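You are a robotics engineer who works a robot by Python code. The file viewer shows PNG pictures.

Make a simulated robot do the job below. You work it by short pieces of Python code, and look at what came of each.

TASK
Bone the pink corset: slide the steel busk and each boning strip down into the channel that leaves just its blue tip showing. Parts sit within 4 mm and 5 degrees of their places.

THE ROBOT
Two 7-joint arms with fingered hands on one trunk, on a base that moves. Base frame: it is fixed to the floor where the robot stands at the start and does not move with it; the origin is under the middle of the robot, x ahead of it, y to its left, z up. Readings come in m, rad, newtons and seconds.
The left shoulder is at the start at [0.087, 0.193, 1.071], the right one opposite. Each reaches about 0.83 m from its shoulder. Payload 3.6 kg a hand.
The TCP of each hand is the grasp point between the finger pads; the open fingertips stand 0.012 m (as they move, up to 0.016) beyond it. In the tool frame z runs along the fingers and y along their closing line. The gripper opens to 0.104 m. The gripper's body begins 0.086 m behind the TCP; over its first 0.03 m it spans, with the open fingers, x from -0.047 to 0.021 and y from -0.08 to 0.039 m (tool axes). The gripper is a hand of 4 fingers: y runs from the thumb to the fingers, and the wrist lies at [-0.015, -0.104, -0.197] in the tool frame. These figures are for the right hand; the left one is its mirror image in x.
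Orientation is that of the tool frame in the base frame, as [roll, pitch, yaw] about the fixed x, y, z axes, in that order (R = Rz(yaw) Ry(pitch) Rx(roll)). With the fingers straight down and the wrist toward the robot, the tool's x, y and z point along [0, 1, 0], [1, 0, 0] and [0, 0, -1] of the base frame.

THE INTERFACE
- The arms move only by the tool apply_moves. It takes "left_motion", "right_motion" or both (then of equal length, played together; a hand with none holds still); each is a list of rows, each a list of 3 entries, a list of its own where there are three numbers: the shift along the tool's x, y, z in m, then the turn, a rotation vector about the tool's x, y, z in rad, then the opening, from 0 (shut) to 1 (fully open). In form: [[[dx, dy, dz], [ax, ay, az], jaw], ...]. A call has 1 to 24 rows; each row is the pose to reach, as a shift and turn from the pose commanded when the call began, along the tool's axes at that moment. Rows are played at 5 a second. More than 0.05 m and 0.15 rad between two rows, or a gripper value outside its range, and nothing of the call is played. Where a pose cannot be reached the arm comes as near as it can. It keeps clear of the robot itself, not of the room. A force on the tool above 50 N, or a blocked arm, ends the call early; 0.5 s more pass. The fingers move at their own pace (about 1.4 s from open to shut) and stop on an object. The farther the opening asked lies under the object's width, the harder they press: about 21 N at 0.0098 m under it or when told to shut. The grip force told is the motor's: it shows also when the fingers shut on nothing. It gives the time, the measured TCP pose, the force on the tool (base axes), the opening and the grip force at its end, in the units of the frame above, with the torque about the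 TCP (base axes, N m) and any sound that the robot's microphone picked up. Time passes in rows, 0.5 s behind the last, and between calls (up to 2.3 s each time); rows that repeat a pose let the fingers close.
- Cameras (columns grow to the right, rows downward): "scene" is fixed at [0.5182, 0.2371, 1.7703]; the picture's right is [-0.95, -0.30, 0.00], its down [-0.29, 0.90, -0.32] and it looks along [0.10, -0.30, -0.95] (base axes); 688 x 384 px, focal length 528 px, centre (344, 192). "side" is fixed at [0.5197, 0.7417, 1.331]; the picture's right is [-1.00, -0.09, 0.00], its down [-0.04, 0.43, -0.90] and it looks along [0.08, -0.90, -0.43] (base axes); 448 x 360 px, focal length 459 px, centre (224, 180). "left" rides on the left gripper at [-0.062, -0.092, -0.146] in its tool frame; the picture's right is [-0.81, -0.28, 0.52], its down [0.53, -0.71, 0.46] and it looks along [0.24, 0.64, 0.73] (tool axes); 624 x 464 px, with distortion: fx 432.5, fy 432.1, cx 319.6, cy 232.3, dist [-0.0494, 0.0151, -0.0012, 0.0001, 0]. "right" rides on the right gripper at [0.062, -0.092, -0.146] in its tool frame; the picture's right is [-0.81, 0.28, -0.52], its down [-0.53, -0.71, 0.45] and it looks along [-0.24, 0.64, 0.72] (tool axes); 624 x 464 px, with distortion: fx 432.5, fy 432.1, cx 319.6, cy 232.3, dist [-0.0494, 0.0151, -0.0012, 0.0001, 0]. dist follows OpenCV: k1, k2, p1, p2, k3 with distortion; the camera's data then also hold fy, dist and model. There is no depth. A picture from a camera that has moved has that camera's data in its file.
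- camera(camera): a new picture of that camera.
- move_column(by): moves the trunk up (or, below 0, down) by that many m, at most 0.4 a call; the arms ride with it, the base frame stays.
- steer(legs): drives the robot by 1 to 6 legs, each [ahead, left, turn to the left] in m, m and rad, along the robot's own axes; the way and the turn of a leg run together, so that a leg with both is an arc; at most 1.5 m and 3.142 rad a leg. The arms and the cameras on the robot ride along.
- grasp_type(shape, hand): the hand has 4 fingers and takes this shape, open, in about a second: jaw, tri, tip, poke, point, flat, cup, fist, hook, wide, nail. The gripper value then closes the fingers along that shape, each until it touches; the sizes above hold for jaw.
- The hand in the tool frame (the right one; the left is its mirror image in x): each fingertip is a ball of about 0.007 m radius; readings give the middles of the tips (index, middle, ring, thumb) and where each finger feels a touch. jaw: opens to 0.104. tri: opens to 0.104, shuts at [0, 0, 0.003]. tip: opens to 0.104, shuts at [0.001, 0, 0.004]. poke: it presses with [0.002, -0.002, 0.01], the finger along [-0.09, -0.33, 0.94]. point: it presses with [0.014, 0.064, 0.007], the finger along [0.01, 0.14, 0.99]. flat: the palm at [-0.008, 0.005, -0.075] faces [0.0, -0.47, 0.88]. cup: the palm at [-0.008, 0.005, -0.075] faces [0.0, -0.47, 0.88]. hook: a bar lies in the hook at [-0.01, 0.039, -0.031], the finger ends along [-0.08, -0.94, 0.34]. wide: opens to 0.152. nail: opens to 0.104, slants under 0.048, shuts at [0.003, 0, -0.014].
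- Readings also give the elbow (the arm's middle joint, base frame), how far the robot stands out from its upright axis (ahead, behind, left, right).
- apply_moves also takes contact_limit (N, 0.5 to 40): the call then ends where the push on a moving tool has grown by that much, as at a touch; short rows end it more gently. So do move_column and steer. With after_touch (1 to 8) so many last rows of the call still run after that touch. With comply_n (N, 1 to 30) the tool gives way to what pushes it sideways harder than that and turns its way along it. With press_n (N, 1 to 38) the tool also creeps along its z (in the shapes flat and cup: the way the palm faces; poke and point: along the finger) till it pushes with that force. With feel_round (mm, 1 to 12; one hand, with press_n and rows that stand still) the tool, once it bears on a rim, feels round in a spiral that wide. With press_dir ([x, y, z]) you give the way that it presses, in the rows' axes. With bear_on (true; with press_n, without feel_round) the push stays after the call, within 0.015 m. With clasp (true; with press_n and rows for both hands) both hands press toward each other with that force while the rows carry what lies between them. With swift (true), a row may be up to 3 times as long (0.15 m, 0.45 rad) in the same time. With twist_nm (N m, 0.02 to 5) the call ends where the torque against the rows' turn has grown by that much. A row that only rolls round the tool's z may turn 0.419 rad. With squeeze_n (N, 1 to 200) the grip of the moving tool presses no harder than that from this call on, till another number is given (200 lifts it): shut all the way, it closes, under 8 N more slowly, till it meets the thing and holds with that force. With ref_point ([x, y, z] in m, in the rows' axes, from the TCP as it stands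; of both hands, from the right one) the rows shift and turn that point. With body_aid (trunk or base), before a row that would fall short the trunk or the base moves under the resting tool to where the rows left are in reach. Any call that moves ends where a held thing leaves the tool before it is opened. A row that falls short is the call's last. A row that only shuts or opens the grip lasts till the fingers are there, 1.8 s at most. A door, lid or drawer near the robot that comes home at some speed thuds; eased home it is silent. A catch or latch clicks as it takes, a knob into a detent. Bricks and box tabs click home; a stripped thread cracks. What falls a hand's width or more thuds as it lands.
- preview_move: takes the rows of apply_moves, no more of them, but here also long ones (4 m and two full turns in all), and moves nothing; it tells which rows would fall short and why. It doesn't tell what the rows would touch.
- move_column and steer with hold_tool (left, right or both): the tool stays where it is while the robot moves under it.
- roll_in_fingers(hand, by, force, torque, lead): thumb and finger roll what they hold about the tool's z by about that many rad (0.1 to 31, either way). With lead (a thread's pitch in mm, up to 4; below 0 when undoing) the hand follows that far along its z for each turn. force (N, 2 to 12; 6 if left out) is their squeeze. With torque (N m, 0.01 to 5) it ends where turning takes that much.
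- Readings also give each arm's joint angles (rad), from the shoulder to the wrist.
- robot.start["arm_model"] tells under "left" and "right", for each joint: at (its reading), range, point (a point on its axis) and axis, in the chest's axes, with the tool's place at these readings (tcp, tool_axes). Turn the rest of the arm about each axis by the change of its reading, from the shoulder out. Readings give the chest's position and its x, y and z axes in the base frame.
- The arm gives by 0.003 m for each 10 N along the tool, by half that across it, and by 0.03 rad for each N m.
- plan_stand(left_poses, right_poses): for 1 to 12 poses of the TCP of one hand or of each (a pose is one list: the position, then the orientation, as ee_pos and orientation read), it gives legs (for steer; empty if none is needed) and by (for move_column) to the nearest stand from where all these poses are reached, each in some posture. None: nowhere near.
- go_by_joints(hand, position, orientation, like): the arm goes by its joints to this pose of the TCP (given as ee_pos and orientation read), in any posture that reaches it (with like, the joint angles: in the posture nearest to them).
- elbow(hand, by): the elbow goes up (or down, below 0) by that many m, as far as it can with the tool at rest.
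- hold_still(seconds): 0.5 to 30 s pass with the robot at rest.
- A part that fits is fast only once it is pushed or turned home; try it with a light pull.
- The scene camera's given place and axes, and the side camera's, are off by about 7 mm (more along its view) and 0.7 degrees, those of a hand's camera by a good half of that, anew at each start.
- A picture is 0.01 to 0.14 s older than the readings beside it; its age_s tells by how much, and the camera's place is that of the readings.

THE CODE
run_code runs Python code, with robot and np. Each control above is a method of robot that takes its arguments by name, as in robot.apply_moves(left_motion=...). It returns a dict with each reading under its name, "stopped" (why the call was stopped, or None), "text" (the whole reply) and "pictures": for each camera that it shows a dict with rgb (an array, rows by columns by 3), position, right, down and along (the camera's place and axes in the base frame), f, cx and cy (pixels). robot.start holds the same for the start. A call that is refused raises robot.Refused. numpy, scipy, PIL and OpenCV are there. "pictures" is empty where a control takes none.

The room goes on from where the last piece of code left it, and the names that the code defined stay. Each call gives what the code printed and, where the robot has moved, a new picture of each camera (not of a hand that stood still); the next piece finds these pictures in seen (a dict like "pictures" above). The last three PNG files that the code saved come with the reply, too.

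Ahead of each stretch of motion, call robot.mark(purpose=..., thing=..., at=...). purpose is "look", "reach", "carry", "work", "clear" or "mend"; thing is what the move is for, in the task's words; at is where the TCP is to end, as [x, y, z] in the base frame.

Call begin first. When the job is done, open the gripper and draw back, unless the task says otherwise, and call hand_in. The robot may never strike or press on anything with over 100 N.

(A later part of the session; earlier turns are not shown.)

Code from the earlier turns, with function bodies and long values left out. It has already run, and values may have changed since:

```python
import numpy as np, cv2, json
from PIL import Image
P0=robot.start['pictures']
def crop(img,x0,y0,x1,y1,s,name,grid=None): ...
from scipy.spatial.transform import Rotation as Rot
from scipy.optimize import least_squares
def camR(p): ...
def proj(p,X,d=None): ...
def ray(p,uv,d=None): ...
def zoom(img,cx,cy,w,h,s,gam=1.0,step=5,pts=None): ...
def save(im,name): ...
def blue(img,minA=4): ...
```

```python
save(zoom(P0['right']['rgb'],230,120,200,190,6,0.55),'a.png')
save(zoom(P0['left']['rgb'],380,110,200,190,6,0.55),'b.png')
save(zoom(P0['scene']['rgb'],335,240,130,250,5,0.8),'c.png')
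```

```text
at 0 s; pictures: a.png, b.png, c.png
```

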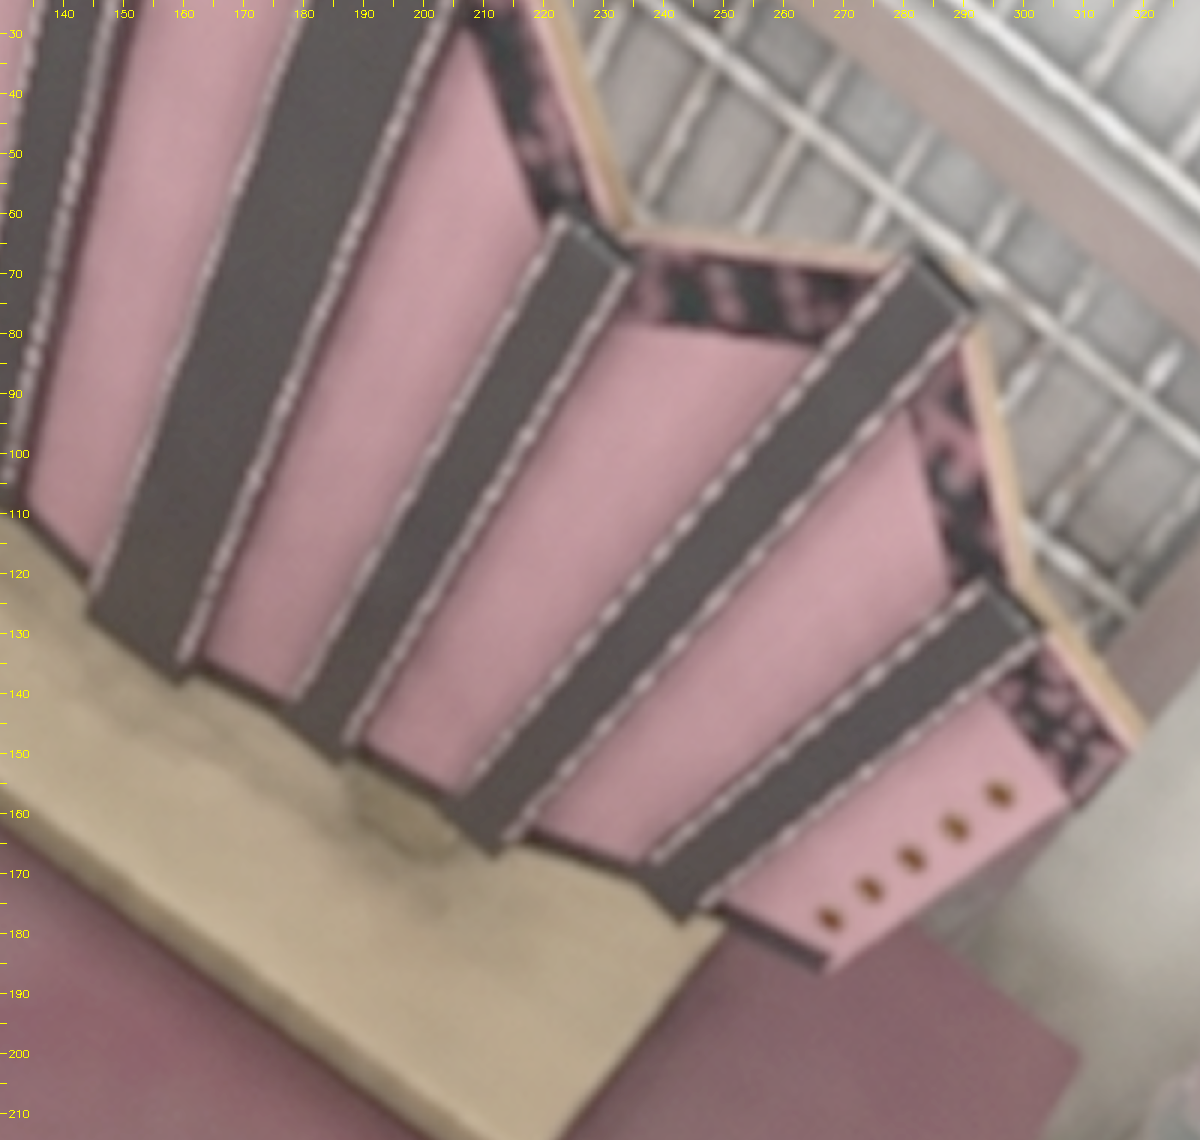

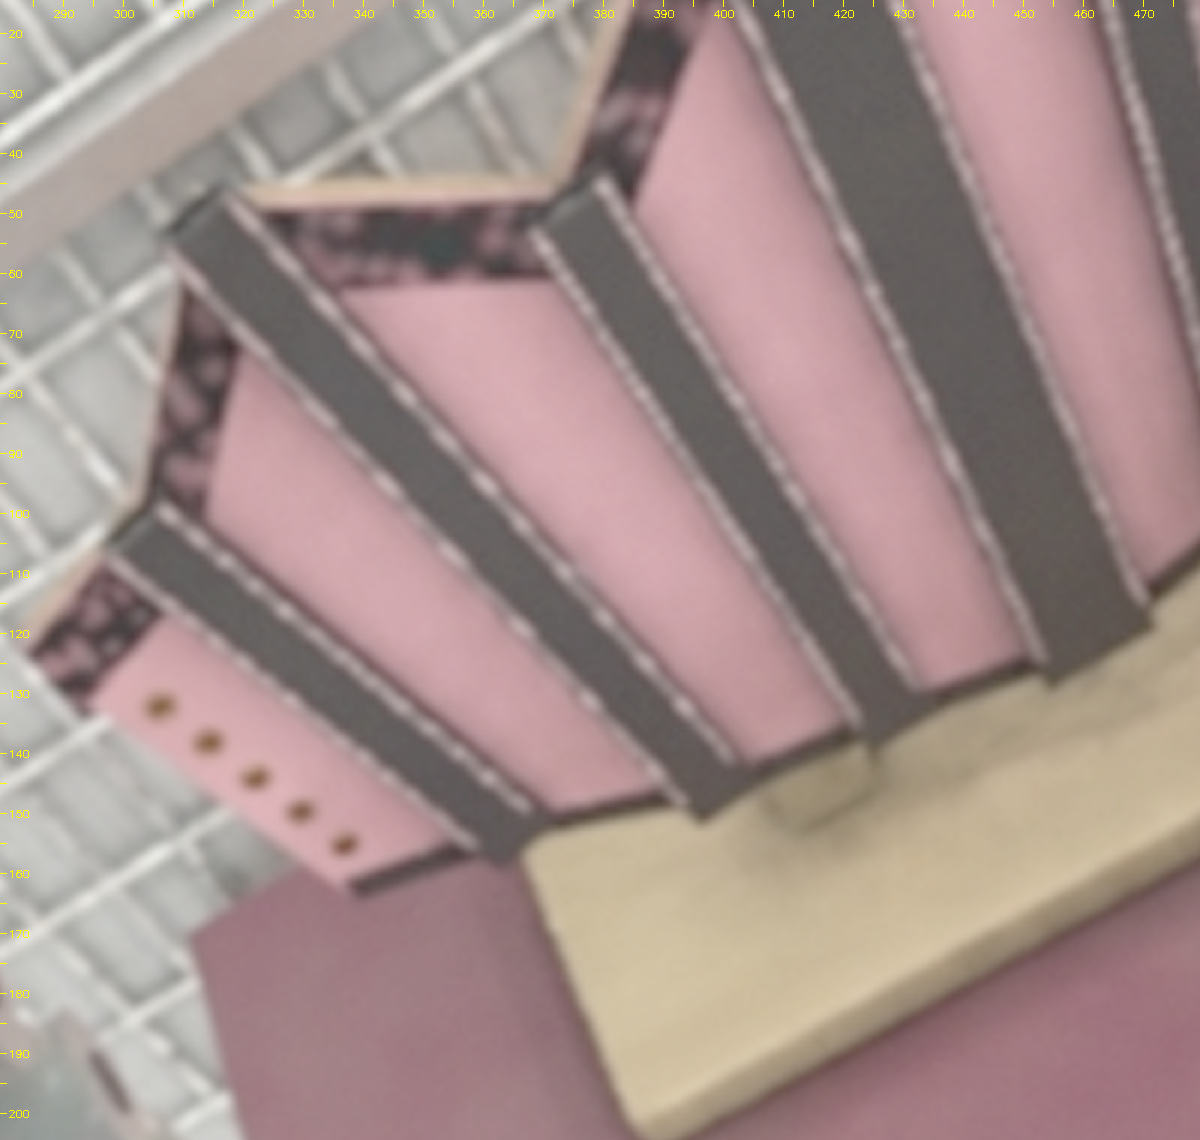

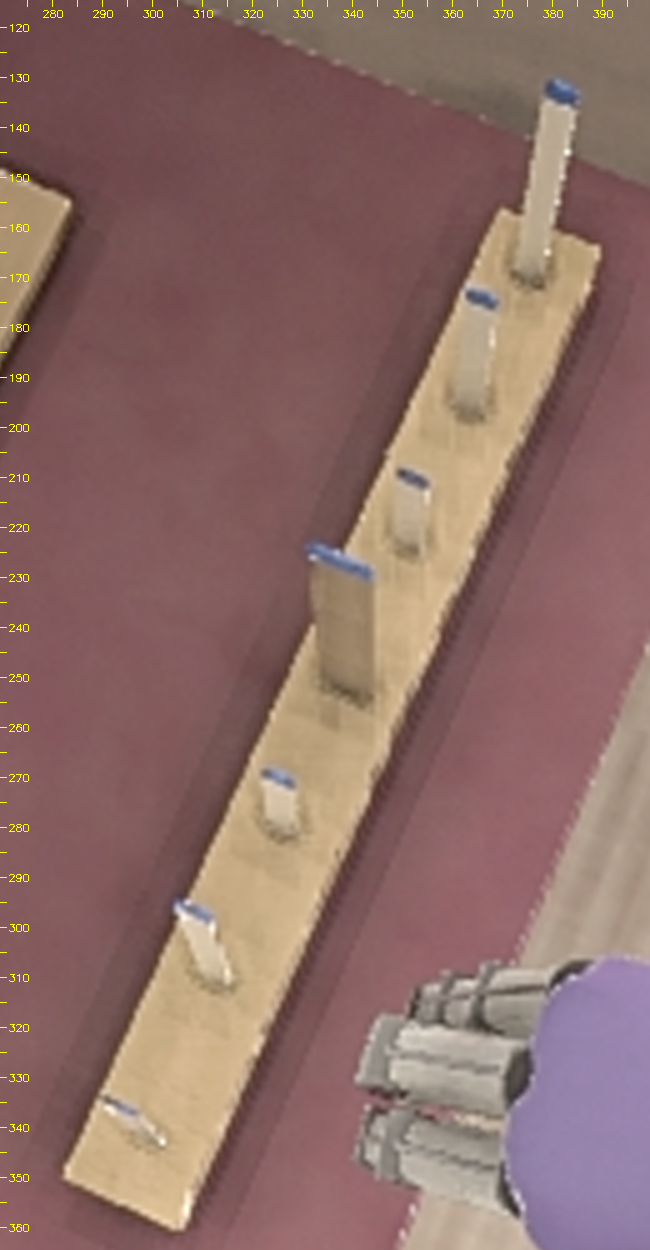

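```python
def Z(x0,y0,s): return lambda X,Y:(x0+X/s-0.5,y0+Y/s-0.5)
sa=Z(150,75,9); sb=Z(135,170,9); sd=Z(25,130,7); ra=Z(130,25,6); lb=Z(280,15,6); sr=Z(270,115,5)
rc=Z(0,0,3.4); lc=Z(270,0,3.4); sc=Z(110,60,3.5); sdc=Z(10,120,4.5)
O={}
O['T1']=dict(left=(347.1,268.0),side=(197.7,278.2),scene=sr(122,1107))
O['T2']=dict(left=(388.2,221.3),side=(206.9,234.8),scene=sr(194,911))
O['T3']=dict(left=lc(690,778),side=(215.2,251.6),scene=sr(278,778))
O['T4']=dict(left=(505.9,132.7),right=(29.4,109.8),side=(221.6,184.7),scene=sr(341,561))
O['T5']=dict(left=(594.5,165.9),right=(84.2,221.9),scene=sr(412,479))
O['T6']=dict(right=(145.6,242.4),side=(233.1,187.6),scene=sr(482,298))
O['T7']=dict(right=(219.6,270.5),side=(238.8,158.5),scene=sr(562,92))
O['B1']=dict(left=lc(432,1070),side=sdc(853,1036),scene=sr(150,1138))
O['B2']=dict(left=lc(594,1000),side=sdc(892,914),scene=sr(220,985))
O['B3']=dict(left=lc(763,922),side=sdc(927,808),scene=sr(284,832))
O['B4']=dict(left=lc(937,835),right=rc(99,797),side=sdc(957,715),scene=sr(347,692))
O['B5']=dict(left=lc(1127,750),right=rc(260,908),scene=sr(409,552))
O['B6']=dict(right=rc(413,1014),side=sdc(1005,559),scene=sr(471,414))
O['B7']=dict(right=rc(568,1116),side=sdc(1027,492),scene=sr(530,280))
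O['sFL']=dict(scene=sb(760,1060),side=sdc(388,965),left=lc(400,687),right=rc(143,312))
O['sFR']=dict(scene=sa(1210,720),side=sdc(645,540),left=lc(1068,320),right=rc(735,743))
O['rFL']=dict(scene=sr(63,1175),left=lc(357,1047))
O['rNL']=dict(scene=sr(185,1230),left=lc(392,1150))
O['rFR']=dict(scene=sr(502,208),right=rc(663,1101))
O['rNR']=dict(scene=sr(602,247),right=rc(595,1203),side=sdc(1076,471))
O['tFL']=dict(scene=sc(22,858),left=lc(143,581))
O['tFR']=dict(scene=sa(795,120),right=rc(1055,684))
for i,(a,b,c) in enumerate(zip([(160,707),(208,742),(255,778),(301,811),(344,845)],[(153,975),(174,1027),(191,1078),(210,1125),(228,1168)],[(256,1010),(291,1008),(325,1004),(360,1002),(393,1000)])):
    O['gL%d'%i]=dict(left=lb(*a),side=sd(*b),scene=sb(*c))
O['gL4']['right']=rc(192,54); O['gL3']['right']=rc(186,14)
for i,(a,c) in enumerate(zip([(999,794),(956,828),(912,859),(870,889),(829,918)],[(1018,212),(1021,262),(1025,310),(1031,356),(1035,405)])):
    O['gR%d'%i]=dict(right=ra(*a),scene=sa(*c))
O['gR4']['left']=lc(1040,41)
# mouths (slot middles)
O['M1']=dict(scene=sb(253,855),side=sd(188,748),left=lb(128,525))
O['M2']=dict(scene=sb(297,548),side=sd(257,445),left=lb(192,210))
O['M3']=dict(scene=sb(540,312),side=sd(408,490),left=lb(568,195))
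O['M4']=dict(scene=sa(478,788),side=sd(485,198))
O['M5']=dict(scene=sa(693,633),side=sd(603,298),right=ra(598,232))
O['M6']=dict(scene=sa(797,262),side=sd(668,82),right=ra(947,278))
O['M7']=dict(scene=sa(956,188),side=sd(750,178),right=ra(1015,600))
# front face, bottom corners
O['E1l']=dict(scene=sb(525,912),side=sd(325,1185),left=lb(497,867),right=rc(232,160))
O['E2l']=dict(scene=sb(655,735),side=sd(425,1138),left=lb(700,825),right=rc(322,272))
O['E3l']=dict(scene=sb(758,556),side=sd(502,1053),left=lb(873,750),right=rc(409,353))
O['E4l']=dict(scene=sb(862,395),side=sd(573,997),left=lb(1050,690),right=ra(85,614))
O['E4r']=dict(scene=sb(920,285),side=sd(614,940),left=lb(1157,628),right=ra(178,688))
O['E5r']=dict(scene=sa(863,955),left=lc(778,328),right=ra(338,766))
O['E6r']=dict(scene=sa(946,775),left=lc(879,257),right=ra(497,860))
O['E7r']=dict(scene=sa(1027,552),left=lc(988,147),right=ra(682,927))
def tri(rays):
    A=np.zeros((3,3));b=np.zeros(3)
    for c,v in rays:
        M=np.eye(3)-np.outer(v,v);A+=M;b+=M@c
    return np.linalg.solve(A,b)
names=list(O); cams=['scene','side','left','right']
X0=np.array([tri([ray(P0[c],uv) for c,uv in O[n].items()]) for n in names])
sig={'scene':[.004,.004,.007]+[.007]*3,'side':[.004,.004,.007]+[.007]*3,'left':[.0022,.0022,.004]+[.004]*3,'right':[.0022,.0022,.004]+[.004]*3}
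def res(x):
    D=x[:24].reshape(4,6); X=x[24:].reshape(-1,3); r=[]
    for j,c in enumerate(cams):
        idx=[i for i,n in enumerate(names) if c in O[n]]
        r.append(((proj(P0[c],X[idx],D[j])-np.array([O[names[i]][c] for i in idx]))/0.5).ravel())
        r.append(D[j]/sig[c])
    return np.concatenate(r)
s=least_squares(res,np.r_[np.zeros(24),X0.ravel()],loss='soft_l1',f_scale=2)
D={c:s.x[6*j:6*j+6] for j,c in enumerate(cams)}; X=dict(zip(names,s.x[24:].reshape(-1,3)))
print(D)
for n in names: print(n,X[n],{c:np.round(proj(P0[c],X[n],D[c])[0]-O[n][c],1).tolist() for c in O[n]})
```

```text
{'scene': array([-0.0031,  0.0055, -0.0018,  0.0011,  0.0034, -0.0091]), 'side': array([ 0.002 ,  0.0006,  0.0014, -0.0061, -0.0012, -0.0058]), 'left': array([ 0.0014, -0.0005,  0.    ,  0.0028,  0.0023,  0.0005]), 'right': array([ 0.0006, -0.0005, -0.0019,  0.003 , -0.0009,  0.0081])}
T1 [0.6039 0.2207 0.9214] {'left': [0.2, 0.3], 'side': [-0.0, -0.3], 'scene': [-0.4, 0.1]}
T2 [0.5986 0.1604 0.9557] {'left': [0.1, 0.1], 'side': [-0.2, -0.2], 'scene': [-0.0, 0.2]}
T3 [0.5927 0.1025 0.8853] {'left': [-0.0, -0.2], 'side': [-0.0, 0.2], 'scene': [0.3, 0.2]}
T4 [0.5877 0.0485 0.9842] {'left': [-0.2, -0.5], 'right': [-0.2, 0.3], 'side': [-0.1, 0.3], 'scene': [0.2, 0.0]}
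T5 [ 0.5821 -0.0124  0.8854] {'left': [-0.0, 0.3], 'right': [0.1, -0.2], 'scene': [0.2, -0.3]}
T6 [ 0.5768 -0.0714  0.9197] {'right': [-0.0, -0.0], 'side': [-0.0, 0.0], 'scene': [0.0, -0.1]}
T7 [ 0.5704 -0.138   0.954 ] {'right': [0.1, -0.1], 'side': [0.1, 0.2], 'scene': [0.2, 0.1]}
B1 [0.6038 0.2248 0.7884] {'left': [0.3, 0.0], 'side': [0.0, -0.2], 'scene': [-0.4, 0.5]}
B2 [0.5977 0.1646 0.7867] {'left': [-0.2, -0.0], 'side': [0.4, 0.2], 'scene': [-0.1, -0.3]}
B3 [0.5923 0.1044 0.7857] {'left': [-0.1, -0.1], 'side': [-0.1, 0.1], 'scene': [0.4, -0.1]}
B4 [0.5875 0.0452 0.7861] {'left': [0.1, 0.6], 'right': [-0.1, -0.2], 'side': [-0.6, -0.1], 'scene': [0.2, -1.1]}
B5 [ 0.582  -0.0144  0.7837] {'left': [-0.1, 0.3], 'right': [-0.0, -0.1], 'scene': [0.1, -0.9]}
B6 [ 0.5751 -0.0736  0.785 ] {'right': [0.1, -0.3], 'side': [0.3, 0.3], 'scene': [0.3, -0.1]}
B7 [ 0.5694 -0.1345  0.7849] {'right': [0.1, -0.2], 'side': [0.1, 0.2], 'scene': [0.2, 0.0]}
sFL [0.789  0.1742 0.7529] {'scene': [-0.8, -1.1], 'side': [0.3, -0.2], 'left': [-0.5, 0.6], 'right': [-0.1, 0.3]}
sFR [ 0.761  -0.1193  0.7541] {'scene': [0.6, 0.9], 'side': [-0.0, -0.0], 'left': [-0.7, -0.3], 'right': [0.6, 0.5]}
rFL [0.628  0.2467 0.7868] {'scene': [0.1, 0.8], 'left': [0.3, -0.4]}
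rNL [0.5814 0.2484 0.7959] {'scene': [-0.2, -0.8], 'left': [-0.2, 0.4]}
rFR [ 0.5897 -0.1603  0.7857] {'scene': [-0.0, -0.0], 'right': [-0.0, 0.0]}
rNR [ 0.5467 -0.1563  0.7862] {'scene': [-0.1, 0.0], 'right': [-0.1, 0.1], 'side': [-0.2, -0.2]}
tFL [0.9678 0.267  0.7343] {'scene': [0.0, 0.1], 'left': [0.1, -0.1]}
tFR [ 0.9189 -0.2452  0.7346] {'scene': [0.0, 0.3], 'right': [0.2, -0.0]}
gL0 [0.8361 0.2055 0.9077] {'left': [-0.2, -0.1], 'side': [0.0, 0.2], 'scene': [0.1, -0.2]}
gL1 [0.8357 0.2025 0.8921] {'left': [-0.1, 0.1], 'side': [-0.2, -0.1], 'scene': [0.2, -0.1]}
gL2 [0.8358 0.1995 0.8759] {'left': [0.1, 0.0], 'side': [-0.1, -0.1], 'scene': [0.1, 0.1]}
gL3 [0.8353 0.1963 0.8603] {'left': [0.1, 0.2], 'side': [-0.0, -0.1], 'scene': [0.0, 0.0], 'right': [0.1, -0.1]}
gL4 [0.835  0.1929 0.8449] {'left': [0.3, -0.3], 'side': [-0.0, 0.2], 'scene': [-0.1, -0.1], 'right': [-0.3, -0.1]}
gR0 [ 0.8022 -0.1596  0.9059] {'right': [-0.1, 0.0], 'scene': [-0.0, -0.1]}
gR1 [ 0.8029 -0.1569  0.8896] {'right': [-0.2, 0.0], 'scene': [-0.0, -0.3]}
gR2 [ 0.8031 -0.1535  0.8741] {'right': [-0.2, 0.0], 'scene': [-0.0, -0.2]}
gR3 [ 0.8027 -0.1502  0.8592] {'right': [-0.1, 0.0], 'scene': [-0.0, -0.2]}
gR4 [ 0.8027 -0.1467  0.8436] {'right': [-0.2, 0.0], 'scene': [-0.0, -0.4], 'left': [-0.0, 0.0]}
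M1 [0.8307 0.1843 0.9528] {'scene': [0.0, 0.6], 'side': [-0.2, -0.2], 'left': [0.4, -0.1]}
M2 [0.8272 0.1377 1.0015] {'scene': [-0.2, 0.1], 'side': [0.2, 0.1], 'left': [0.0, -0.1]}
M3 [0.8211 0.0782 0.9591] {'scene': [-0.3, -0.2], 'side': [0.3, -0.1], 'left': [-0.0, 0.2]}
M4 [0.8157 0.0228 1.0127] {'scene': [-0.1, -0.0], 'side': [0.1, 0.0]}
M5 [ 0.8094 -0.0321  0.9607] {'scene': [0.2, 0.7], 'side': [-0.2, -0.2], 'right': [0.3, 0.1]}
M6 [ 0.8053 -0.0923  1.0012] {'scene': [-0.2, 0.4], 'side': [0.0, -0.4], 'right': [0.1, 0.2]}
M7 [ 0.7992 -0.1374  0.9536] {'scene': [0.1, 0.5], 'side': [-0.4, -0.5], 'right': [0.1, 0.2]}
E1l [0.826  0.1671 0.8187] {'scene': [-0.2, -0.1], 'side': [0.3, 0.3], 'left': [0.3, 0.1], 'right': [0.1, -0.4]}
E2l [0.8217 0.1225 0.7969] {'scene': [0.0, -0.2], 'side': [0.1, 0.1], 'left': [-0.1, 0.0], 'right': [-0.0, -0.0]}
E3l [0.8178 0.0792 0.7893] {'scene': [0.2, -0.1], 'side': [0.2, 0.4], 'left': [-0.0, -0.1], 'right': [0.1, -0.3]}
E4l [0.8142 0.0372 0.7771] {'scene': [-0.1, 0.1], 'side': [-0.0, 0.1], 'left': [-0.1, -0.5], 'right': [-0.3, 0.4]}
E4r [0.8114 0.01   0.7769] {'scene': [0.0, 0.2], 'side': [-0.0, 0.1], 'left': [0.0, -0.2], 'right': [-0.0, 0.1]}
E5r [ 0.8074 -0.032   0.79  ] {'scene': [-0.1, -0.0], 'left': [0.3, 0.2], 'right': [0.1, -0.3]}
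E6r [ 0.8038 -0.0753  0.7959] {'scene': [-0.2, 0.0], 'left': [0.1, -0.1], 'right': [-0.1, -0.0]}
E7r [ 0.7986 -0.1206  0.8181] {'scene': [-0.1, 1.0], 'left': [0.1, -0.2], 'right': [0.3, 0.0]}
at 0 s; pictures: none, as the robot has not moved
```

```python
def onz(p,uv,z,d=None):
    c,v=ray(p,uv,d); return c+v*(z-c[2])/v[2]
print('table near right',onz(P0['scene'],sc(1122,368),0.7345,D['scene']),'near left',onz(P0['left'],(383,424),0.7345,D['left']))
cab=tri([ray(P0['scene'],(457,119),D['scene']),ray(P0['side'],sdc(1282,208),D['side'])]); print('cab corner',cab, onz(P0['scene'],(195,20),cab[2],D['scene']))
print('wheel',onz(P0['scene'],(497,305),0.05,D['scene']),'knee',onz(P0['scene'],(513,280),0.15,D['scene']))
print('table leg foot',onz(P0['left'],(518,440),0.0,D['left']),onz(P0['right'],(82,448),0.0,D['right']))
yaw=np.arctan2(X['M1'][0]-X['M7'][0],X['M1'][1]-X['M7'][1]); print(np.degrees(yaw))
def Rdown(psi): # tool y heading psi, z down
    y=np.array([np.cos(psi),np.sin(psi),0]); z=np.array([0,0,-1.]); return np.array([np.cross(y,z),y,z]).T
def pose(p,R): return list(map(float,p))+list(map(float,Rot.from_matrix(R).as_euler('xyz')))
Rc=Rdown(-yaw); RrR=Rdown(-yaw+np.pi/2); RrL=Rdown(-yaw-np.pi/2)
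rp=[pose([0.8157,0.023,1.275],Rc),pose([0.8157,0.023,1.02],Rc),pose([0.805,-0.12,1.23],Rc),pose([0.8,-0.137,0.965],Rc),pose([0.588,0.048,0.98],RrR),pose([0.582,-0.012,0.88],RrR),pose([0.57,-0.138,0.95],RrR)]
lp=[pose([0.83,0.165,1.23],Rc),pose([0.83,0.184,0.965],Rc),pose([0.604,0.22,0.915],RrL),pose([0.593,0.10,0.88],RrL)]
r=robot.plan_stand(left_poses=lp,right_poses=rp); print(r)
r=robot.plan_stand(right_poses=rp); print(r)
```

```text
table near right [ 0.4669 -0.2022  0.7345] near left [0.5142 0.309  0.7345]
cab corner [ 0.4502 -0.2316  0.9023] [ 0.9885 -0.2792  0.9023]
wheel [ 0.1015 -0.0957  0.05  ] knee [ 0.0958 -0.1654  0.15  ]
table leg foot [0.5426 0.2536 0.    ] [ 0.5086 -0.1545  0.    ]
5.586925828241469
{'stopped': None, 'text': 'legs: [[0.3, 0.075, 0.0]]\nby: 0.2', 'legs': [[0.3, 0.075, 0.0]], 'by': 0.2, 'pictures': {}}
{'stopped': None, 'text': 'legs: [[0.3, 0.075, 0.0]]\nby: 0.2', 'legs': [[0.3, 0.075, 0.0]], 'by': 0.2, 'pictures': {}}
at 0 s; pictures: scene, side
```

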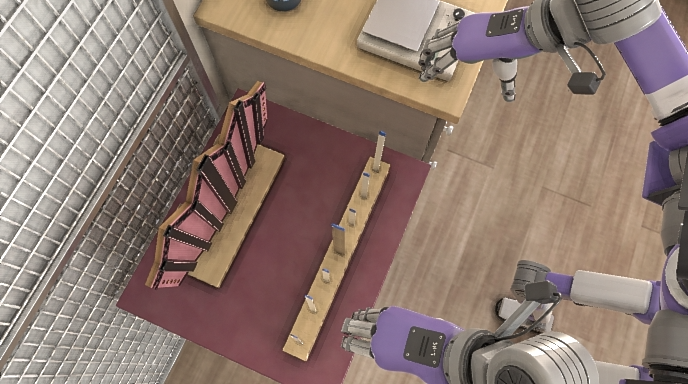

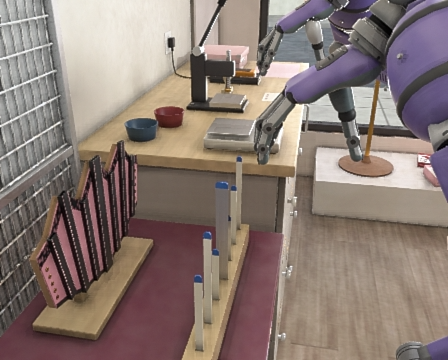

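```python
save(zoom(P0['scene']['rgb'],550,192,276,384,3,0.7,step=10),'a.png')
save(zoom(P0['side']['rgb'],330,180,236,360,3,0.7,step=10),'b.png')
print(robot.start['text'])
```

```text
time: 0.0
left_ee_pos: [0.4608, 0.1854, 1.107]
left_orientation: [-3.141, -0.001, 1.573]
left_wrist_force: [-0.7, -0.2, 0.4]
left_moment: [-0.01, 0.02, -0.01]
left_width: 0.1037
left_grip_force: 0.0
left_shape: jaw
left_fingertips: [[-0.0062, 0.0585, 0.0034], [0.0113, 0.0594, 0.0037], [0.0281, 0.06, 0.0003], [0.0002, -0.059, 0.0019]]
left_joint angles: [2.29, 0.859, -0.831, 2.075, 1.417, -2.011, 1.058]
left_elbow: [0.303, 0.4174, 1.1168]
right_ee_pos: [0.4671, -0.1639, 1.1355]
right_orientation: [3.14, -0.001, 1.571]
right_wrist_force: [0.1, -0.2, -0.4]
right_moment: [-0.01, -0.03, 0.03]
right_width: 0.1038
right_grip_force: 0.1
right_shape: jaw
right_fingertips: [[0.0054, 0.0585, 0.0029], [-0.0112, 0.0588, 0.0038], [-0.0282, 0.0588, 0.0007], [-0.0003, -0.0592, 0.0024]]
right_joint angles: [2.417, 0.777, -0.916, 1.97, -1.703, 2.011, -2.072]
right_elbow: [0.315, -0.3936, 1.1462]
trunk travel left (down, up): [-0.3, 0.236]
robot x, y, heading: [0.0028, 0.0012, 0.004]
stands out: [0.543, 0.284, 0.491, 0.471]
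chest position: [0.0705, -0.0, 1.0826]
chest axes: [[0.8266, 0.0, -0.5628], [0.0, 1.0, 0.0], [0.5628, 0.0, 0.8266]]
at 0 s; pictures: a.png, b.png
```

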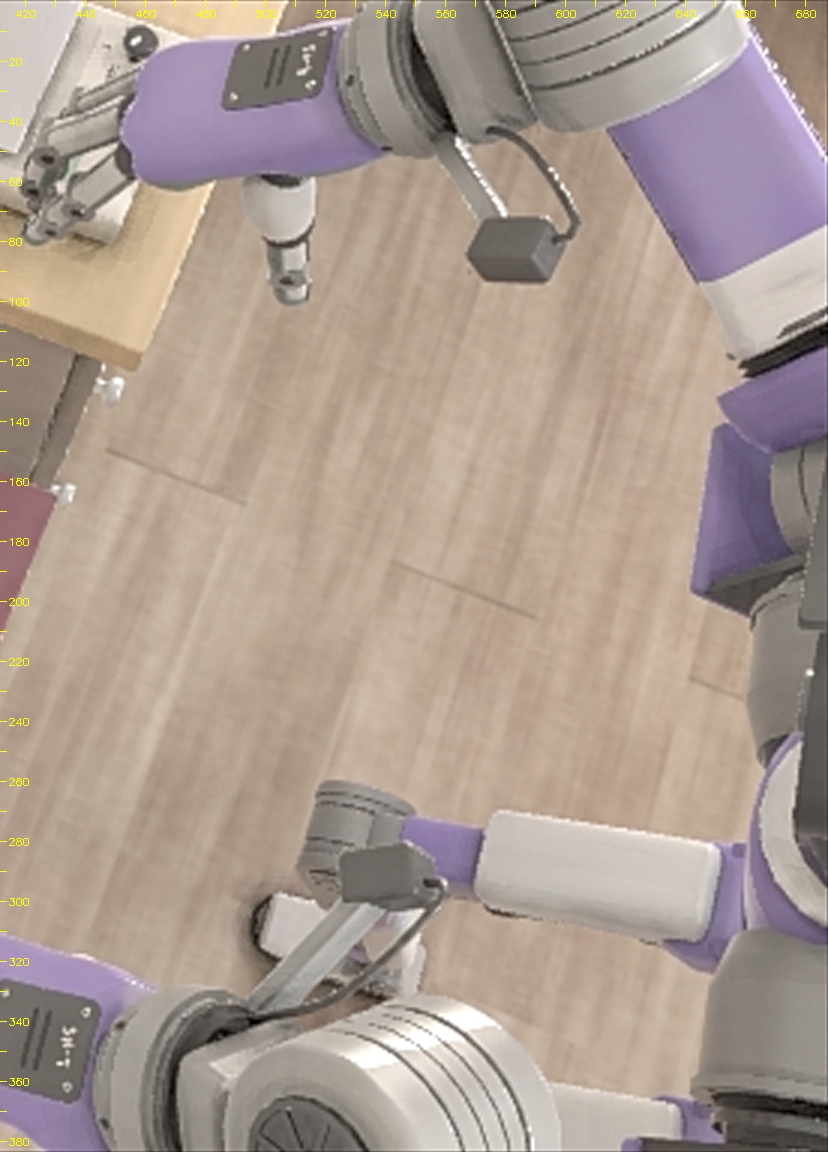

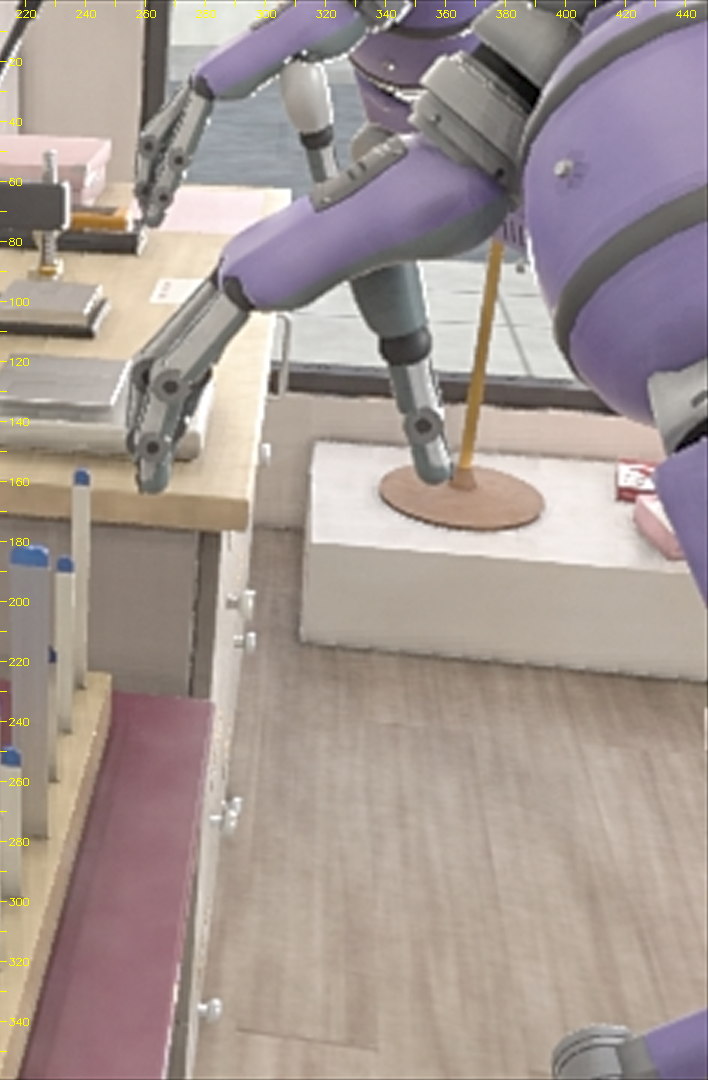

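```python
print('knee',tri([ray(P0['scene'],(530,277),D['scene']),ray(P0['side'],(413,358),D['side'])]))
for z in (0.3,0.4,0.5,0.6): print(z,onz(P0['scene'],(530,277),z,D['scene']))
AM=robot.start['arm_model']
def fk(h,q,chest):
    m=AM[h]; R=np.eye(3); t=np.zeros(3); pts=[]; axs=[]
    for i in range(7):
        a=np.array(m['axis'][i]); a=a/np.linalg.norm(a); p=np.array(m['point'][i])
        pts.append(R@p+t); axs.append(R@a)
        Ri=Rot.from_rotvec(a*(q[i]-m['at'][i])).as_matrix()
        t=t+R@(p-Ri@p); R=R@Ri
    Cp,CR=chest
    T=np.array(m['tool_axes']).T; u,s,vt=np.linalg.svd(T); T=u@vt
    return Cp+CR@(R@np.array(m['tcp'])+t), CR@R@T, np.array(pts)@CR.T+Cp, np.array(axs)@CR.T
def chest_of(r): return np.array(r['chest position']),np.array(r['chest axes']).T
ch0=chest_of(robot.start)
for h in ('left','right'):
    p,R,pts,ax=fk(h,robot.start[h+'_joint angles'],ch0); print(p,Rot.from_matrix(R).as_euler('xyz'));print(pts)
```

```text
knee [ 0.1407 -0.1053  0.4687]
0.3 [ 0.0915 -0.1505  0.3   ]
0.4 [ 0.1206 -0.1237  0.4   ]
0.5 [ 0.1497 -0.0969  0.5   ]
0.6 [ 0.1788 -0.0701  0.6   ]
[0.4595 0.1856 1.1073] [-3.1396 -0.0002  1.5733]
[[0.087  0.1246 1.0713]
 [0.087  0.1926 1.0713]
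 [0.1477 0.2635 1.0788]
 [0.3032 0.4148 1.1175]
 [0.3357 0.3547 1.1859]
 [0.3555 0.2003 1.3048]
 [0.3885 0.2004 1.2608]]
[ 0.4674 -0.1637  1.1362] [-3.1413  0.0001  1.5717]
[[ 0.087  -0.1246  1.0713]
 [ 0.087  -0.1926  1.0713]
 [ 0.1517 -0.2583  1.0878]
 [ 0.314  -0.3948  1.1473]
 [ 0.3453 -0.3342  1.2157]
 [ 0.3629 -0.1787  1.3335]
 [ 0.396  -0.1787  1.2896]]
at 0 s; pictures: none, as the robot has not moved
```

```python
def ik(h,p,R,chest,q0,it=60,wn=0.15):
    rg=np.array(AM[h]['range']); q=np.clip(np.array(q0,float),rg[:,0],rg[:,1]); mid=rg.mean(1); half=(rg[:,1]-rg[:,0])/2
    for k in range(it):
        pp,RR,pts,ax=fk(h,q,chest)
        e=np.r_[p-pp,0.3*Rot.from_matrix(R@RR.T).as_rotvec()]
        J=np.r_[np.cross(ax,pp-pts).T,0.3*ax.T]
        Jp=J.T@np.linalg.inv(J@J.T+1e-4*np.eye(6))
        u=(q-mid)/half
        g=-wn*np.sign(u)*np.abs(u)**5*(k<it-6)
        dq=Jp@e+(np.eye(7)-np.linalg.pinv(J)@J)@g
        n=np.abs(dq).max()
        if n>0.3: dq*=0.3/n
        q=np.clip(q+dq,rg[:,0],rg[:,1])
    pp,RR,pts,ax=fk(h,q,chest)
    err=np.linalg.norm(np.r_[p-pp,0.3*Rot.from_matrix(R@RR.T).as_rotvec()])
    return q,err,np.min(np.minimum(q-rg[:,0],rg[:,1]-q)),pts[3]
def PR(v): return np.array(v[:3]),Rot.from_euler('xyz',v[3:]).as_matrix()
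for pitch in (0.3,):
  for dx in (0.2,0.25,0.3):
    ch=(np.array([0.03+dx,0.075,1.28]),Rot.from_euler('zy',[0,pitch]).as_matrix())
    print('dx',dx,'pitch',pitch)
    for h,ps in (('right',rp),('left',lp)):
        for v in ps:
            q,e,m,el=ik(h,*PR(v),ch,robot.start[h+'_joint angles'],it=40)
            print(h,np.round(v[:3],2),np.round(q,2),round(e,4),round(m,2),np.round(el,2))
```

```text
dx 0.2 pitch 0.3
right [0.82 0.02 1.27] [ 2.29  0.34 -1.59  1.26 -1.78  1.46 -2.12] 0.0 0.54 [ 0.53 -0.19  1.4 ]
right [0.82 0.02 1.02] [ 1.86  0.41 -1.74  1.47 -2.2   1.19 -1.8 ] 0.0 0.66 [ 0.55 -0.22  1.27]
right [ 0.8  -0.12  1.23] [ 2.17  0.74 -1.53  1.52 -1.86  1.41 -2.26] 0.0 0.6 [ 0.49 -0.31  1.35]
right [ 0.8  -0.14  0.96] [ 1.66  0.82 -1.62  1.6  -2.31  1.02 -2.02] 0.0 0.55 [ 0.48 -0.32  1.22]
right [0.59 0.05 0.98] [ 1.71  0.79 -1.7   2.04 -1.62  0.78 -3.  ] 0.125 0.0 [ 0.49 -0.32  1.23]
right [ 0.58 -0.01  0.88] [ 1.48  0.89 -1.72  1.91 -1.62  0.65 -3.  ] 0.2186 0.0 [ 0.45 -0.34  1.19]
right [ 0.57 -0.14  0.95] [ 0.89  1.14 -0.77  1.95 -1.46  1.15 -3.  ] 0.3205 0.0 [ 0.35 -0.39  1.16]
left [0.83 0.16 1.23] [ 2.03  0.47 -1.32  1.33  1.19 -1.45  0.74] 0.0 0.56 [0.54 0.38 1.33]
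left [0.83 0.18 0.96] [ 1.47  0.54 -1.3   1.41  0.76 -1.11  0.84] 0.0 0.9 [0.51 0.4  1.17]
left [0.6  0.22 0.92] [ 1.12  0.95 -1.11  1.81  1.67 -1.12 -1.03] 0.0 0.7 [0.41 0.51 1.14]
left [0.59 0.1  0.88] [ 1.16  0.67 -1.27  1.78  1.43 -1.01 -0.76] 0.0 0.73 [0.45 0.44 1.11]
dx 0.25 pitch 0.3
right [0.82 0.02 1.27] [ 2.33  0.43 -1.59  1.52 -1.76  1.52 -1.97] 0.0 0.49 [ 0.56 -0.22  1.4 ]
right [0.82 0.02 1.02] [ 1.87  0.49 -1.75  1.72 -2.25  1.28 -1.66] 0.0 0.61 [ 0.59 -0.24  1.27]
right [ 0.8  -0.12  1.23] [ 2.19  0.85 -1.5   1.75 -1.85  1.48 -2.15] 0.0 0.53 [ 0.52 -0.33  1.35]
right [ 0.8  -0.14  0.96] [ 1.59  0.93 -1.57  1.83 -2.4   1.11 -1.93] 0.0 0.46 [ 0.5  -0.35  1.22]
right [0.59 0.05 0.98] [ 2.03  0.77 -2.11  2.24 -1.77  0.52 -3.  ] 0.0375 0.0 [ 0.54 -0.32  1.3 ]
right [ 0.58 -0.01  0.88] [ 2.04  0.7  -2.55  2.11 -2.14  0.13 -2.95] 0.0 0.01 [ 0.55 -0.31  1.29]
right [ 0.57 -0.14  0.95] [ 0.94  1.33 -0.97  2.14 -1.41  0.96 -3.  ] 0.3124 0.0 [ 0.37 -0.42  1.21]
left [0.83 0.16 1.23] [ 2.07  0.58 -1.36  1.59  1.23 -1.49  0.9 ] 0.0 0.52 [0.57 0.41 1.33]
left [0.83 0.18 0.96] [ 1.44  0.64 -1.32  1.67  0.7  -1.19  0.98] 0.0 0.82 [0.54 0.43 1.17]
left [0.6  0.22 0.92] [ 1.05  1.06 -1.12  2.01  1.62 -1.04 -0.95] 0.0 0.5 [0.43 0.53 1.15]
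left [0.59 0.1  0.88] [ 1.09  0.74 -1.29  1.97  1.31 -0.98 -0.62] 0.0 0.54 [0.48 0.46 1.1 ]
dx 0.3 pitch 0.3
right [0.82 0.02 1.27] [ 2.38  0.5  -1.58  1.73 -1.72  1.57 -1.83] 0.0 0.44 [ 0.6  -0.24  1.41]
right [0.82 0.02 1.02] [ 1.88  0.54 -1.77  1.93 -2.29  1.37 -1.52] 0.0 0.57 [ 0.63 -0.25  1.27]
right [ 0.8  -0.12  1.23] [ 2.2   0.95 -1.47  1.96 -1.83  1.55 -2.05] 0.0 0.46 [ 0.54 -0.35  1.34]
right [ 0.8  -0.14  0.96] [ 1.52  1.03 -1.52  2.04 -2.47  1.19 -1.85] 0.0 0.39 [ 0.52 -0.37  1.21]
right [0.59 0.05 0.98] [ 1.79  0.87 -1.89  2.41 -2.    0.72 -2.97] 0.0 0.03 [ 0.57 -0.34  1.25]
right [ 0.58 -0.01  0.88] [ 1.88  0.88 -2.4   2.26 -2.35  0.33 -2.89] 0.0 0.11 [ 0.56 -0.35  1.25]
right [ 0.57 -0.14  0.95] [ 1.2   1.49 -1.35  2.31 -1.42  0.79 -3.  ] 0.3084 0.0 [ 0.39 -0.43  1.25]
left [0.83 0.16 1.23] [ 2.12  0.67 -1.4   1.82  1.28 -1.52  1.04] 0.0 0.49 [0.6  0.44 1.34]
left [0.83 0.18 0.96] [ 1.41  0.73 -1.35  1.89  0.65 -1.26  1.1 ] 0.0 0.62 [0.58 0.46 1.17]
left [0.6  0.22 0.92] [ 0.98  1.17 -1.14  2.19  1.55 -0.96 -0.87] 0.0 0.33 [0.45 0.54 1.17]
left [0.59 0.1  0.88] [ 1.01  0.79 -1.3   2.14  1.17 -0.98 -0.49] 0.0 0.37 [0.51 0.47 1.1 ]
at 0 s; pictures: none, as the robot has not moved
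```

```python
robot.mark(purpose='reach',thing='steel busk',at=[0.588,0.048,0.975])
r=robot.move_column(by=0.2); print(r['text'])
```

```text
time: 3.1
left_ee_pos: [0.4601, 0.1863, 1.3055]
left_orientation: [-3.138, 0.003, 1.567]
left_wrist_force: [0.7, -0.3, -0.6]
left_moment: [0.01, 0.04, 0.0]
left_width: 0.1037
left_grip_force: 0.2
left_shape: jaw
left_fingertips: [[-0.0062, 0.0585, 0.0034], [0.0113, 0.0594, 0.0037], [0.0281, 0.06, 0.0003], [0.0002, -0.059, 0.0019]]
left_joint angles: [1.864, 0.763, -0.792, 1.911, 1.239, -1.993, 0.904]
left_elbow: [0.2717, 0.3955, 1.3038]
right_ee_pos: [0.4683, -0.1637, 1.3342]
right_orientation: [-3.137, 0.001, 1.573]
right_wrist_force: [-0.4, 0.5, 0.0]
right_moment: [0.03, 0.02, -0.01]
right_width: 0.1038
right_grip_force: 0.0
right_shape: jaw
right_fingertips: [[0.0054, 0.0585, 0.0029], [-0.0112, 0.0588, 0.0038], [-0.0282, 0.0588, 0.0007], [-0.0003, -0.0592, 0.0024]]
right_joint angles: [2.094, 0.745, -1.028, 1.805, -1.794, 1.892, -2.197]
right_elbow: [0.2687, -0.3859, 1.3526]
trunk travel left (down, up): [-0.5, 0.036]
robot x, y, heading: [0.0028, 0.0012, 0.004]
stands out: [0.544, 0.26, 0.471, 0.462]
chest position: [0.0134, 0.0005, 1.2824]
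chest axes: [[0.9642, 0.0, -0.2653], [0.0, 1.0, -0.0001], [0.2653, 0.0001, 0.9642]]
at 3 s; pictures: scene, right, left, side
```

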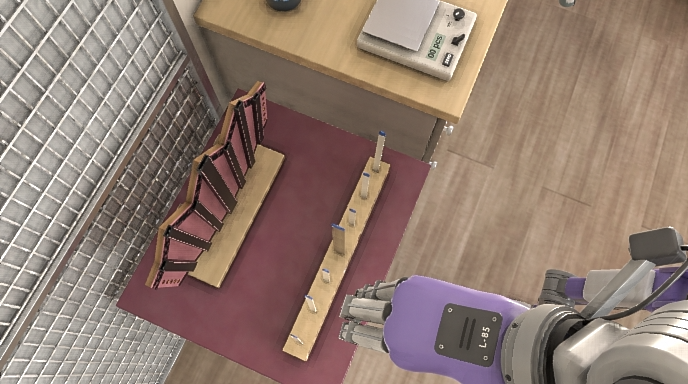

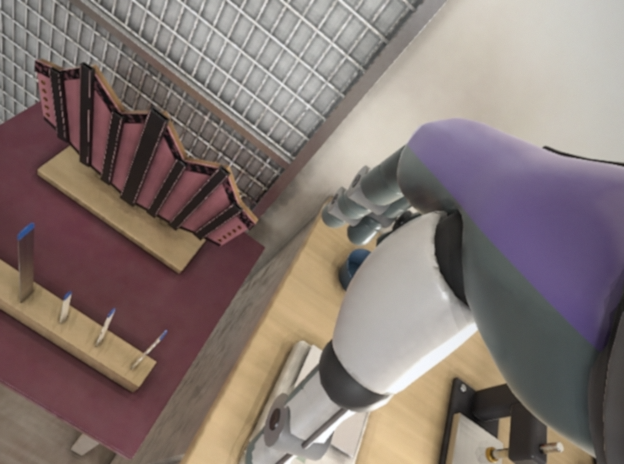

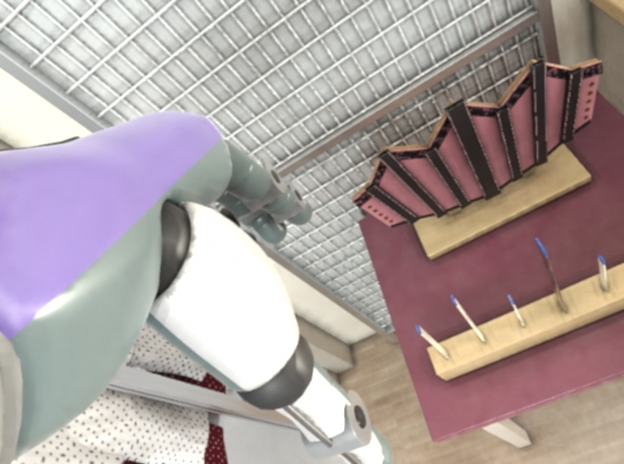

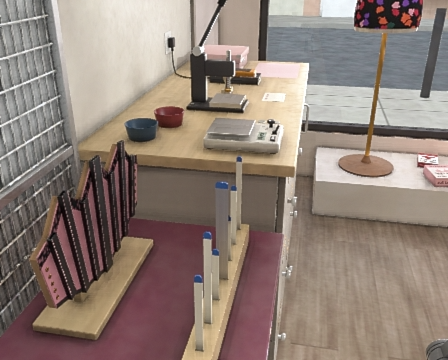

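```python
P1=dict(seen); r1=r; ch1=chest_of(r)
ex=np.array([np.cos(-yaw),np.sin(-yaw),0]); ey=np.array([-ex[1],ex[0],0]); ez=np.array([0,0,1.])
fan={1:11,2:7.3,3:3.7,4:0,5:-3.7,6:-7.3,7:-11}
Ln={1:.15,2:.22,3:.185,4:.25,5:.185,6:.22,7:.15}
def Rch(i): return Rot.from_rotvec(-ex*np.radians(fan[i])).as_matrix()@Rc
keys=[]
for i in (1,2,4,6,7):
    R=Rch(i); u=-R[:,2]
    keys+= [('C%d top'%i,X['M%d'%i]+u*(Ln[i]+.01),R),('C%d in'%i,X['M%d'%i]+u*.012,R)]
for i in (1,3,4,5,7): keys+=[('S%d'%i,X['T%d'%i],RrL)]
for dx,dy,th in ((0.24,0.0,-0.1),(0.28,0.0,-0.1),(0.26,-0.04,-0.1)):
    Rz=Rot.from_euler('z',th).as_matrix(); ch=(Rz@ch1[0]+[dx,dy,0],Rz@ch1[1]); print(dx,dy,th)
    for n,p,R in keys:
        q,e,m,el=ik('left',p,R,ch,r['left_joint angles'],it=40)
        print('  ',n,np.round(p,2),np.round(q,2),round(e,4),round(m,2),np.round(el,2))
print(robot.plan_stand(left_poses=[pose(p,R) for n,p,R in keys if n in('C1 top','C1 in','C2 top','C4 top','C6 top','C7 top','C7 in','S1','S3','S5','S7')])['text'])
```

```text
0.24 0.0 -0.1
   C1 top [0.83 0.21 1.11] [ 1.43  0.99 -0.91  1.64  1.17 -1.24  0.61] 0.0 0.76 [0.5  0.42 1.22]
   C1 in [0.83 0.19 0.96] [ 1.14  0.91 -0.94  1.6   0.94 -0.98  0.68] 0.0 0.92 [0.49 0.4  1.15]
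   C2 top [0.83 0.17 1.23] [ 1.85  0.86 -1.11  1.59  1.25 -1.47  0.71] 0.0 0.54 [0.54 0.39 1.29]
   C2 in [0.83 0.14 1.01] [ 1.29  0.84 -1.03  1.7   0.87 -1.18  0.82] 0.0 0.82 [0.51 0.38 1.17]
   C4 top [0.82 0.02 1.27] [ 2.12  0.49 -1.37  1.47  1.25 -1.57  0.95] 0.0 0.44 [0.58 0.28 1.36]
   C4 in [0.82 0.02 1.02] [ 1.5   0.54 -1.27  1.66  0.73 -1.39  1.07] 0.0 0.62 [0.57 0.3  1.19]
   C6 top [ 0.8  -0.12  1.23] [ 2.12  0.03 -1.49  1.17  1.16 -1.59  1.07] 0.0 0.42 [0.59 0.14 1.37]
   C6 in [ 0.81 -0.09  1.01] [ 1.61  0.15 -1.46  1.37  0.68 -1.48  1.19] 0.0 0.53 [0.6  0.18 1.21]
   C7 top [ 0.8  -0.17  1.11] [ 1.88 -0.13 -1.53  1.09  0.92 -1.55  1.14] 0.0 0.27 [0.59 0.09 1.29]
   C7 in [ 0.8  -0.14  0.97] [ 1.52 -0.05 -1.48  1.12  0.57 -1.44  1.17] 0.0 0.35 [0.58 0.11 1.18]
   S1 [0.6  0.22 0.92] [ 0.72  1.26 -0.78  1.9   1.82 -1.09 -1.23] 0.0 0.61 [0.39 0.47 1.18]
   S3 [0.59 0.1  0.89] [ 0.84  0.99 -0.99  1.97  1.48 -1.02 -0.87] 0.0 0.54 [0.43 0.42 1.12]
   S4 [0.59 0.05 0.98] [ 1.07  0.91 -1.    2.15  1.48 -1.18 -0.53] 0.0 0.36 [0.48 0.4  1.14]
   S5 [ 0.58 -0.01  0.89] [ 0.98  0.7  -1.18  1.96  1.23 -1.03 -0.54] 0.0 0.55 [0.48 0.35 1.09]
   S7 [ 0.57 -0.14  0.95] [ 1.23  0.36 -1.31  1.89  1.15 -1.12 -0.18] 0.0 0.62 [0.55 0.25 1.11]
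0.28 0.0 -0.1
   C1 top [0.83 0.21 1.11] [ 1.37  1.1  -0.88  1.83  1.18 -1.25  0.7 ] 0.0 0.69 [0.51 0.44 1.22]
   C1 in [0.83 0.19 0.96] [ 1.06  1.01 -0.94  1.78  0.89 -0.99  0.8 ] 0.0 0.73 [0.5  0.42 1.16]
   C2 top [0.83 0.17 1.23] [ 1.86  0.96 -1.12  1.77  1.29 -1.49  0.81] 0.0 0.51 [0.56 0.41 1.29]
   C2 in [0.83 0.14 1.01] [ 1.25  0.92 -1.03  1.88  0.84 -1.21  0.93] 0.0 0.63 [0.54 0.4  1.17]
   C4 top [0.82 0.02 1.27] [ 2.18  0.55 -1.41  1.65  1.31 -1.59  1.08] 0.0 0.42 [0.61 0.3  1.38]
   C4 in [0.82 0.02 1.02] [ 1.5   0.6  -1.32  1.84  0.72 -1.45  1.19] 0.0 0.56 [0.61 0.32 1.19]
   C6 top [ 0.8  -0.12  1.23] [ 2.19  0.08 -1.55  1.37  1.25 -1.61  1.22] 0.0 0.4 [0.62 0.16 1.38]
   C6 in [ 0.81 -0.09  1.01] [ 1.64  0.19 -1.53  1.55  0.72 -1.55  1.32] 0.0 0.46 [0.64 0.19 1.22]
   C7 top [ 0.8  -0.17  1.11] [ 1.94 -0.08 -1.6   1.28  1.01 -1.59  1.3 ] 0.0 0.32 [0.63 0.1  1.31]
   C7 in [ 0.8  -0.14  0.97] [ 1.54 -0.01 -1.55  1.32  0.6  -1.54  1.3 ] 0.0 0.39 [0.62 0.13 1.18]
   S1 [0.6  0.22 0.92] [ 0.65  1.39 -0.82  2.05  1.84 -0.96 -1.22] 0.0 0.47 [0.41 0.49 1.21]
   S3 [0.59 0.1  0.89] [ 0.76  1.06 -1.    2.11  1.41 -0.96 -0.79] 0.0 0.4 [0.45 0.44 1.13]
   S4 [0.59 0.05 0.98] [ 1.01  0.96 -0.99  2.3   1.41 -1.16 -0.44] 0.0 0.21 [0.5  0.42 1.14]
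   S5 [ 0.58 -0.01  0.89] [ 0.93  0.74 -1.2   2.09  1.12 -1.02 -0.43] 0.0 0.42 [0.51 0.36 1.09]
   S7 [ 0.57 -0.14  0.95] [ 1.21  0.37 -1.35  2.02  1.05 -1.14 -0.05] 0.0 0.49 [0.59 0.25 1.1 ]
0.26 -0.04 -0.1
   C1 top [0.83 0.21 1.11] [ 1.36  1.11 -0.85  1.69  1.24 -1.22  0.54] 0.0 0.79 [0.49 0.4  1.22]
   C1 in [0.83 0.19 0.96] [ 1.07  1.03 -0.91  1.66  1.01 -0.93  0.63] 0.0 0.86 [0.48 0.39 1.16]
   C2 top [0.83 0.17 1.23] [ 1.82  0.99 -1.06  1.66  1.3  -1.48  0.66] 0.0 0.53 [0.53 0.37 1.29]
   C2 in [0.83 0.14 1.01] [ 1.23  0.97 -0.98  1.78  0.91 -1.14  0.79] 0.0 0.73 [0.51 0.37 1.18]
   C4 top [0.82 0.02 1.27] [ 2.14  0.63 -1.36  1.62  1.29 -1.58  0.96] 0.0 0.43 [0.58 0.28 1.36]
   C4 in [0.82 0.02 1.02] [ 1.46  0.68 -1.24  1.81  0.74 -1.39  1.07] 0.0 0.62 [0.57 0.3  1.19]
   C6 top [ 0.8  -0.12  1.23] [ 2.16  0.19 -1.53  1.41  1.22 -1.6   1.15] 0.0 0.41 [0.61 0.15 1.38]
   C6 in [ 0.81 -0.09  1.01] [ 1.6   0.3  -1.47  1.59  0.69 -1.52  1.24] 0.0 0.49 [0.62 0.18 1.21]
   C7 top [ 0.8  -0.17  1.11] [ 1.92  0.04 -1.58  1.37  0.98 -1.58  1.26] 0.0 0.43 [0.62 0.1  1.3 ]
   C7 in [ 0.8  -0.14  0.97] [ 1.52  0.11 -1.51  1.38  0.58 -1.52  1.24] 0.0 0.49 [0.61 0.12 1.18]
   S1 [0.6  0.22 0.92] [ 0.68  1.41 -0.83  1.91  1.96 -1.02 -1.39] 0.0 0.61 [0.39 0.45 1.22]
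   S3 [0.59 0.1  0.89] [ 0.74  1.13 -0.93  2.03  1.55 -0.97 -0.97] 0.0 0.48 [0.42 0.41 1.15]
   S4 [0.59 0.05 0.98] [ 0.96  1.06 -0.91  2.24  1.54 -1.15 -0.61] 0.0 0.28 [0.46 0.4  1.16]
   S5 [ 0.58 -0.01  0.89] [ 0.9   0.84 -1.13  2.06  1.25 -1.01 -0.58] 0.0 0.45 [0.48 0.35 1.1 ]
   S7 [ 0.57 -0.14  0.95] [ 1.18  0.49 -1.28  2.05  1.13 -1.14 -0.16] 0.0 0.46 [0.56 0.25 1.11]
legs: [[0.225, -0.075, 0.0], [0.0, 0.0, -0.262]]
by: 0.0
at 3 s; pictures: scene, side
```

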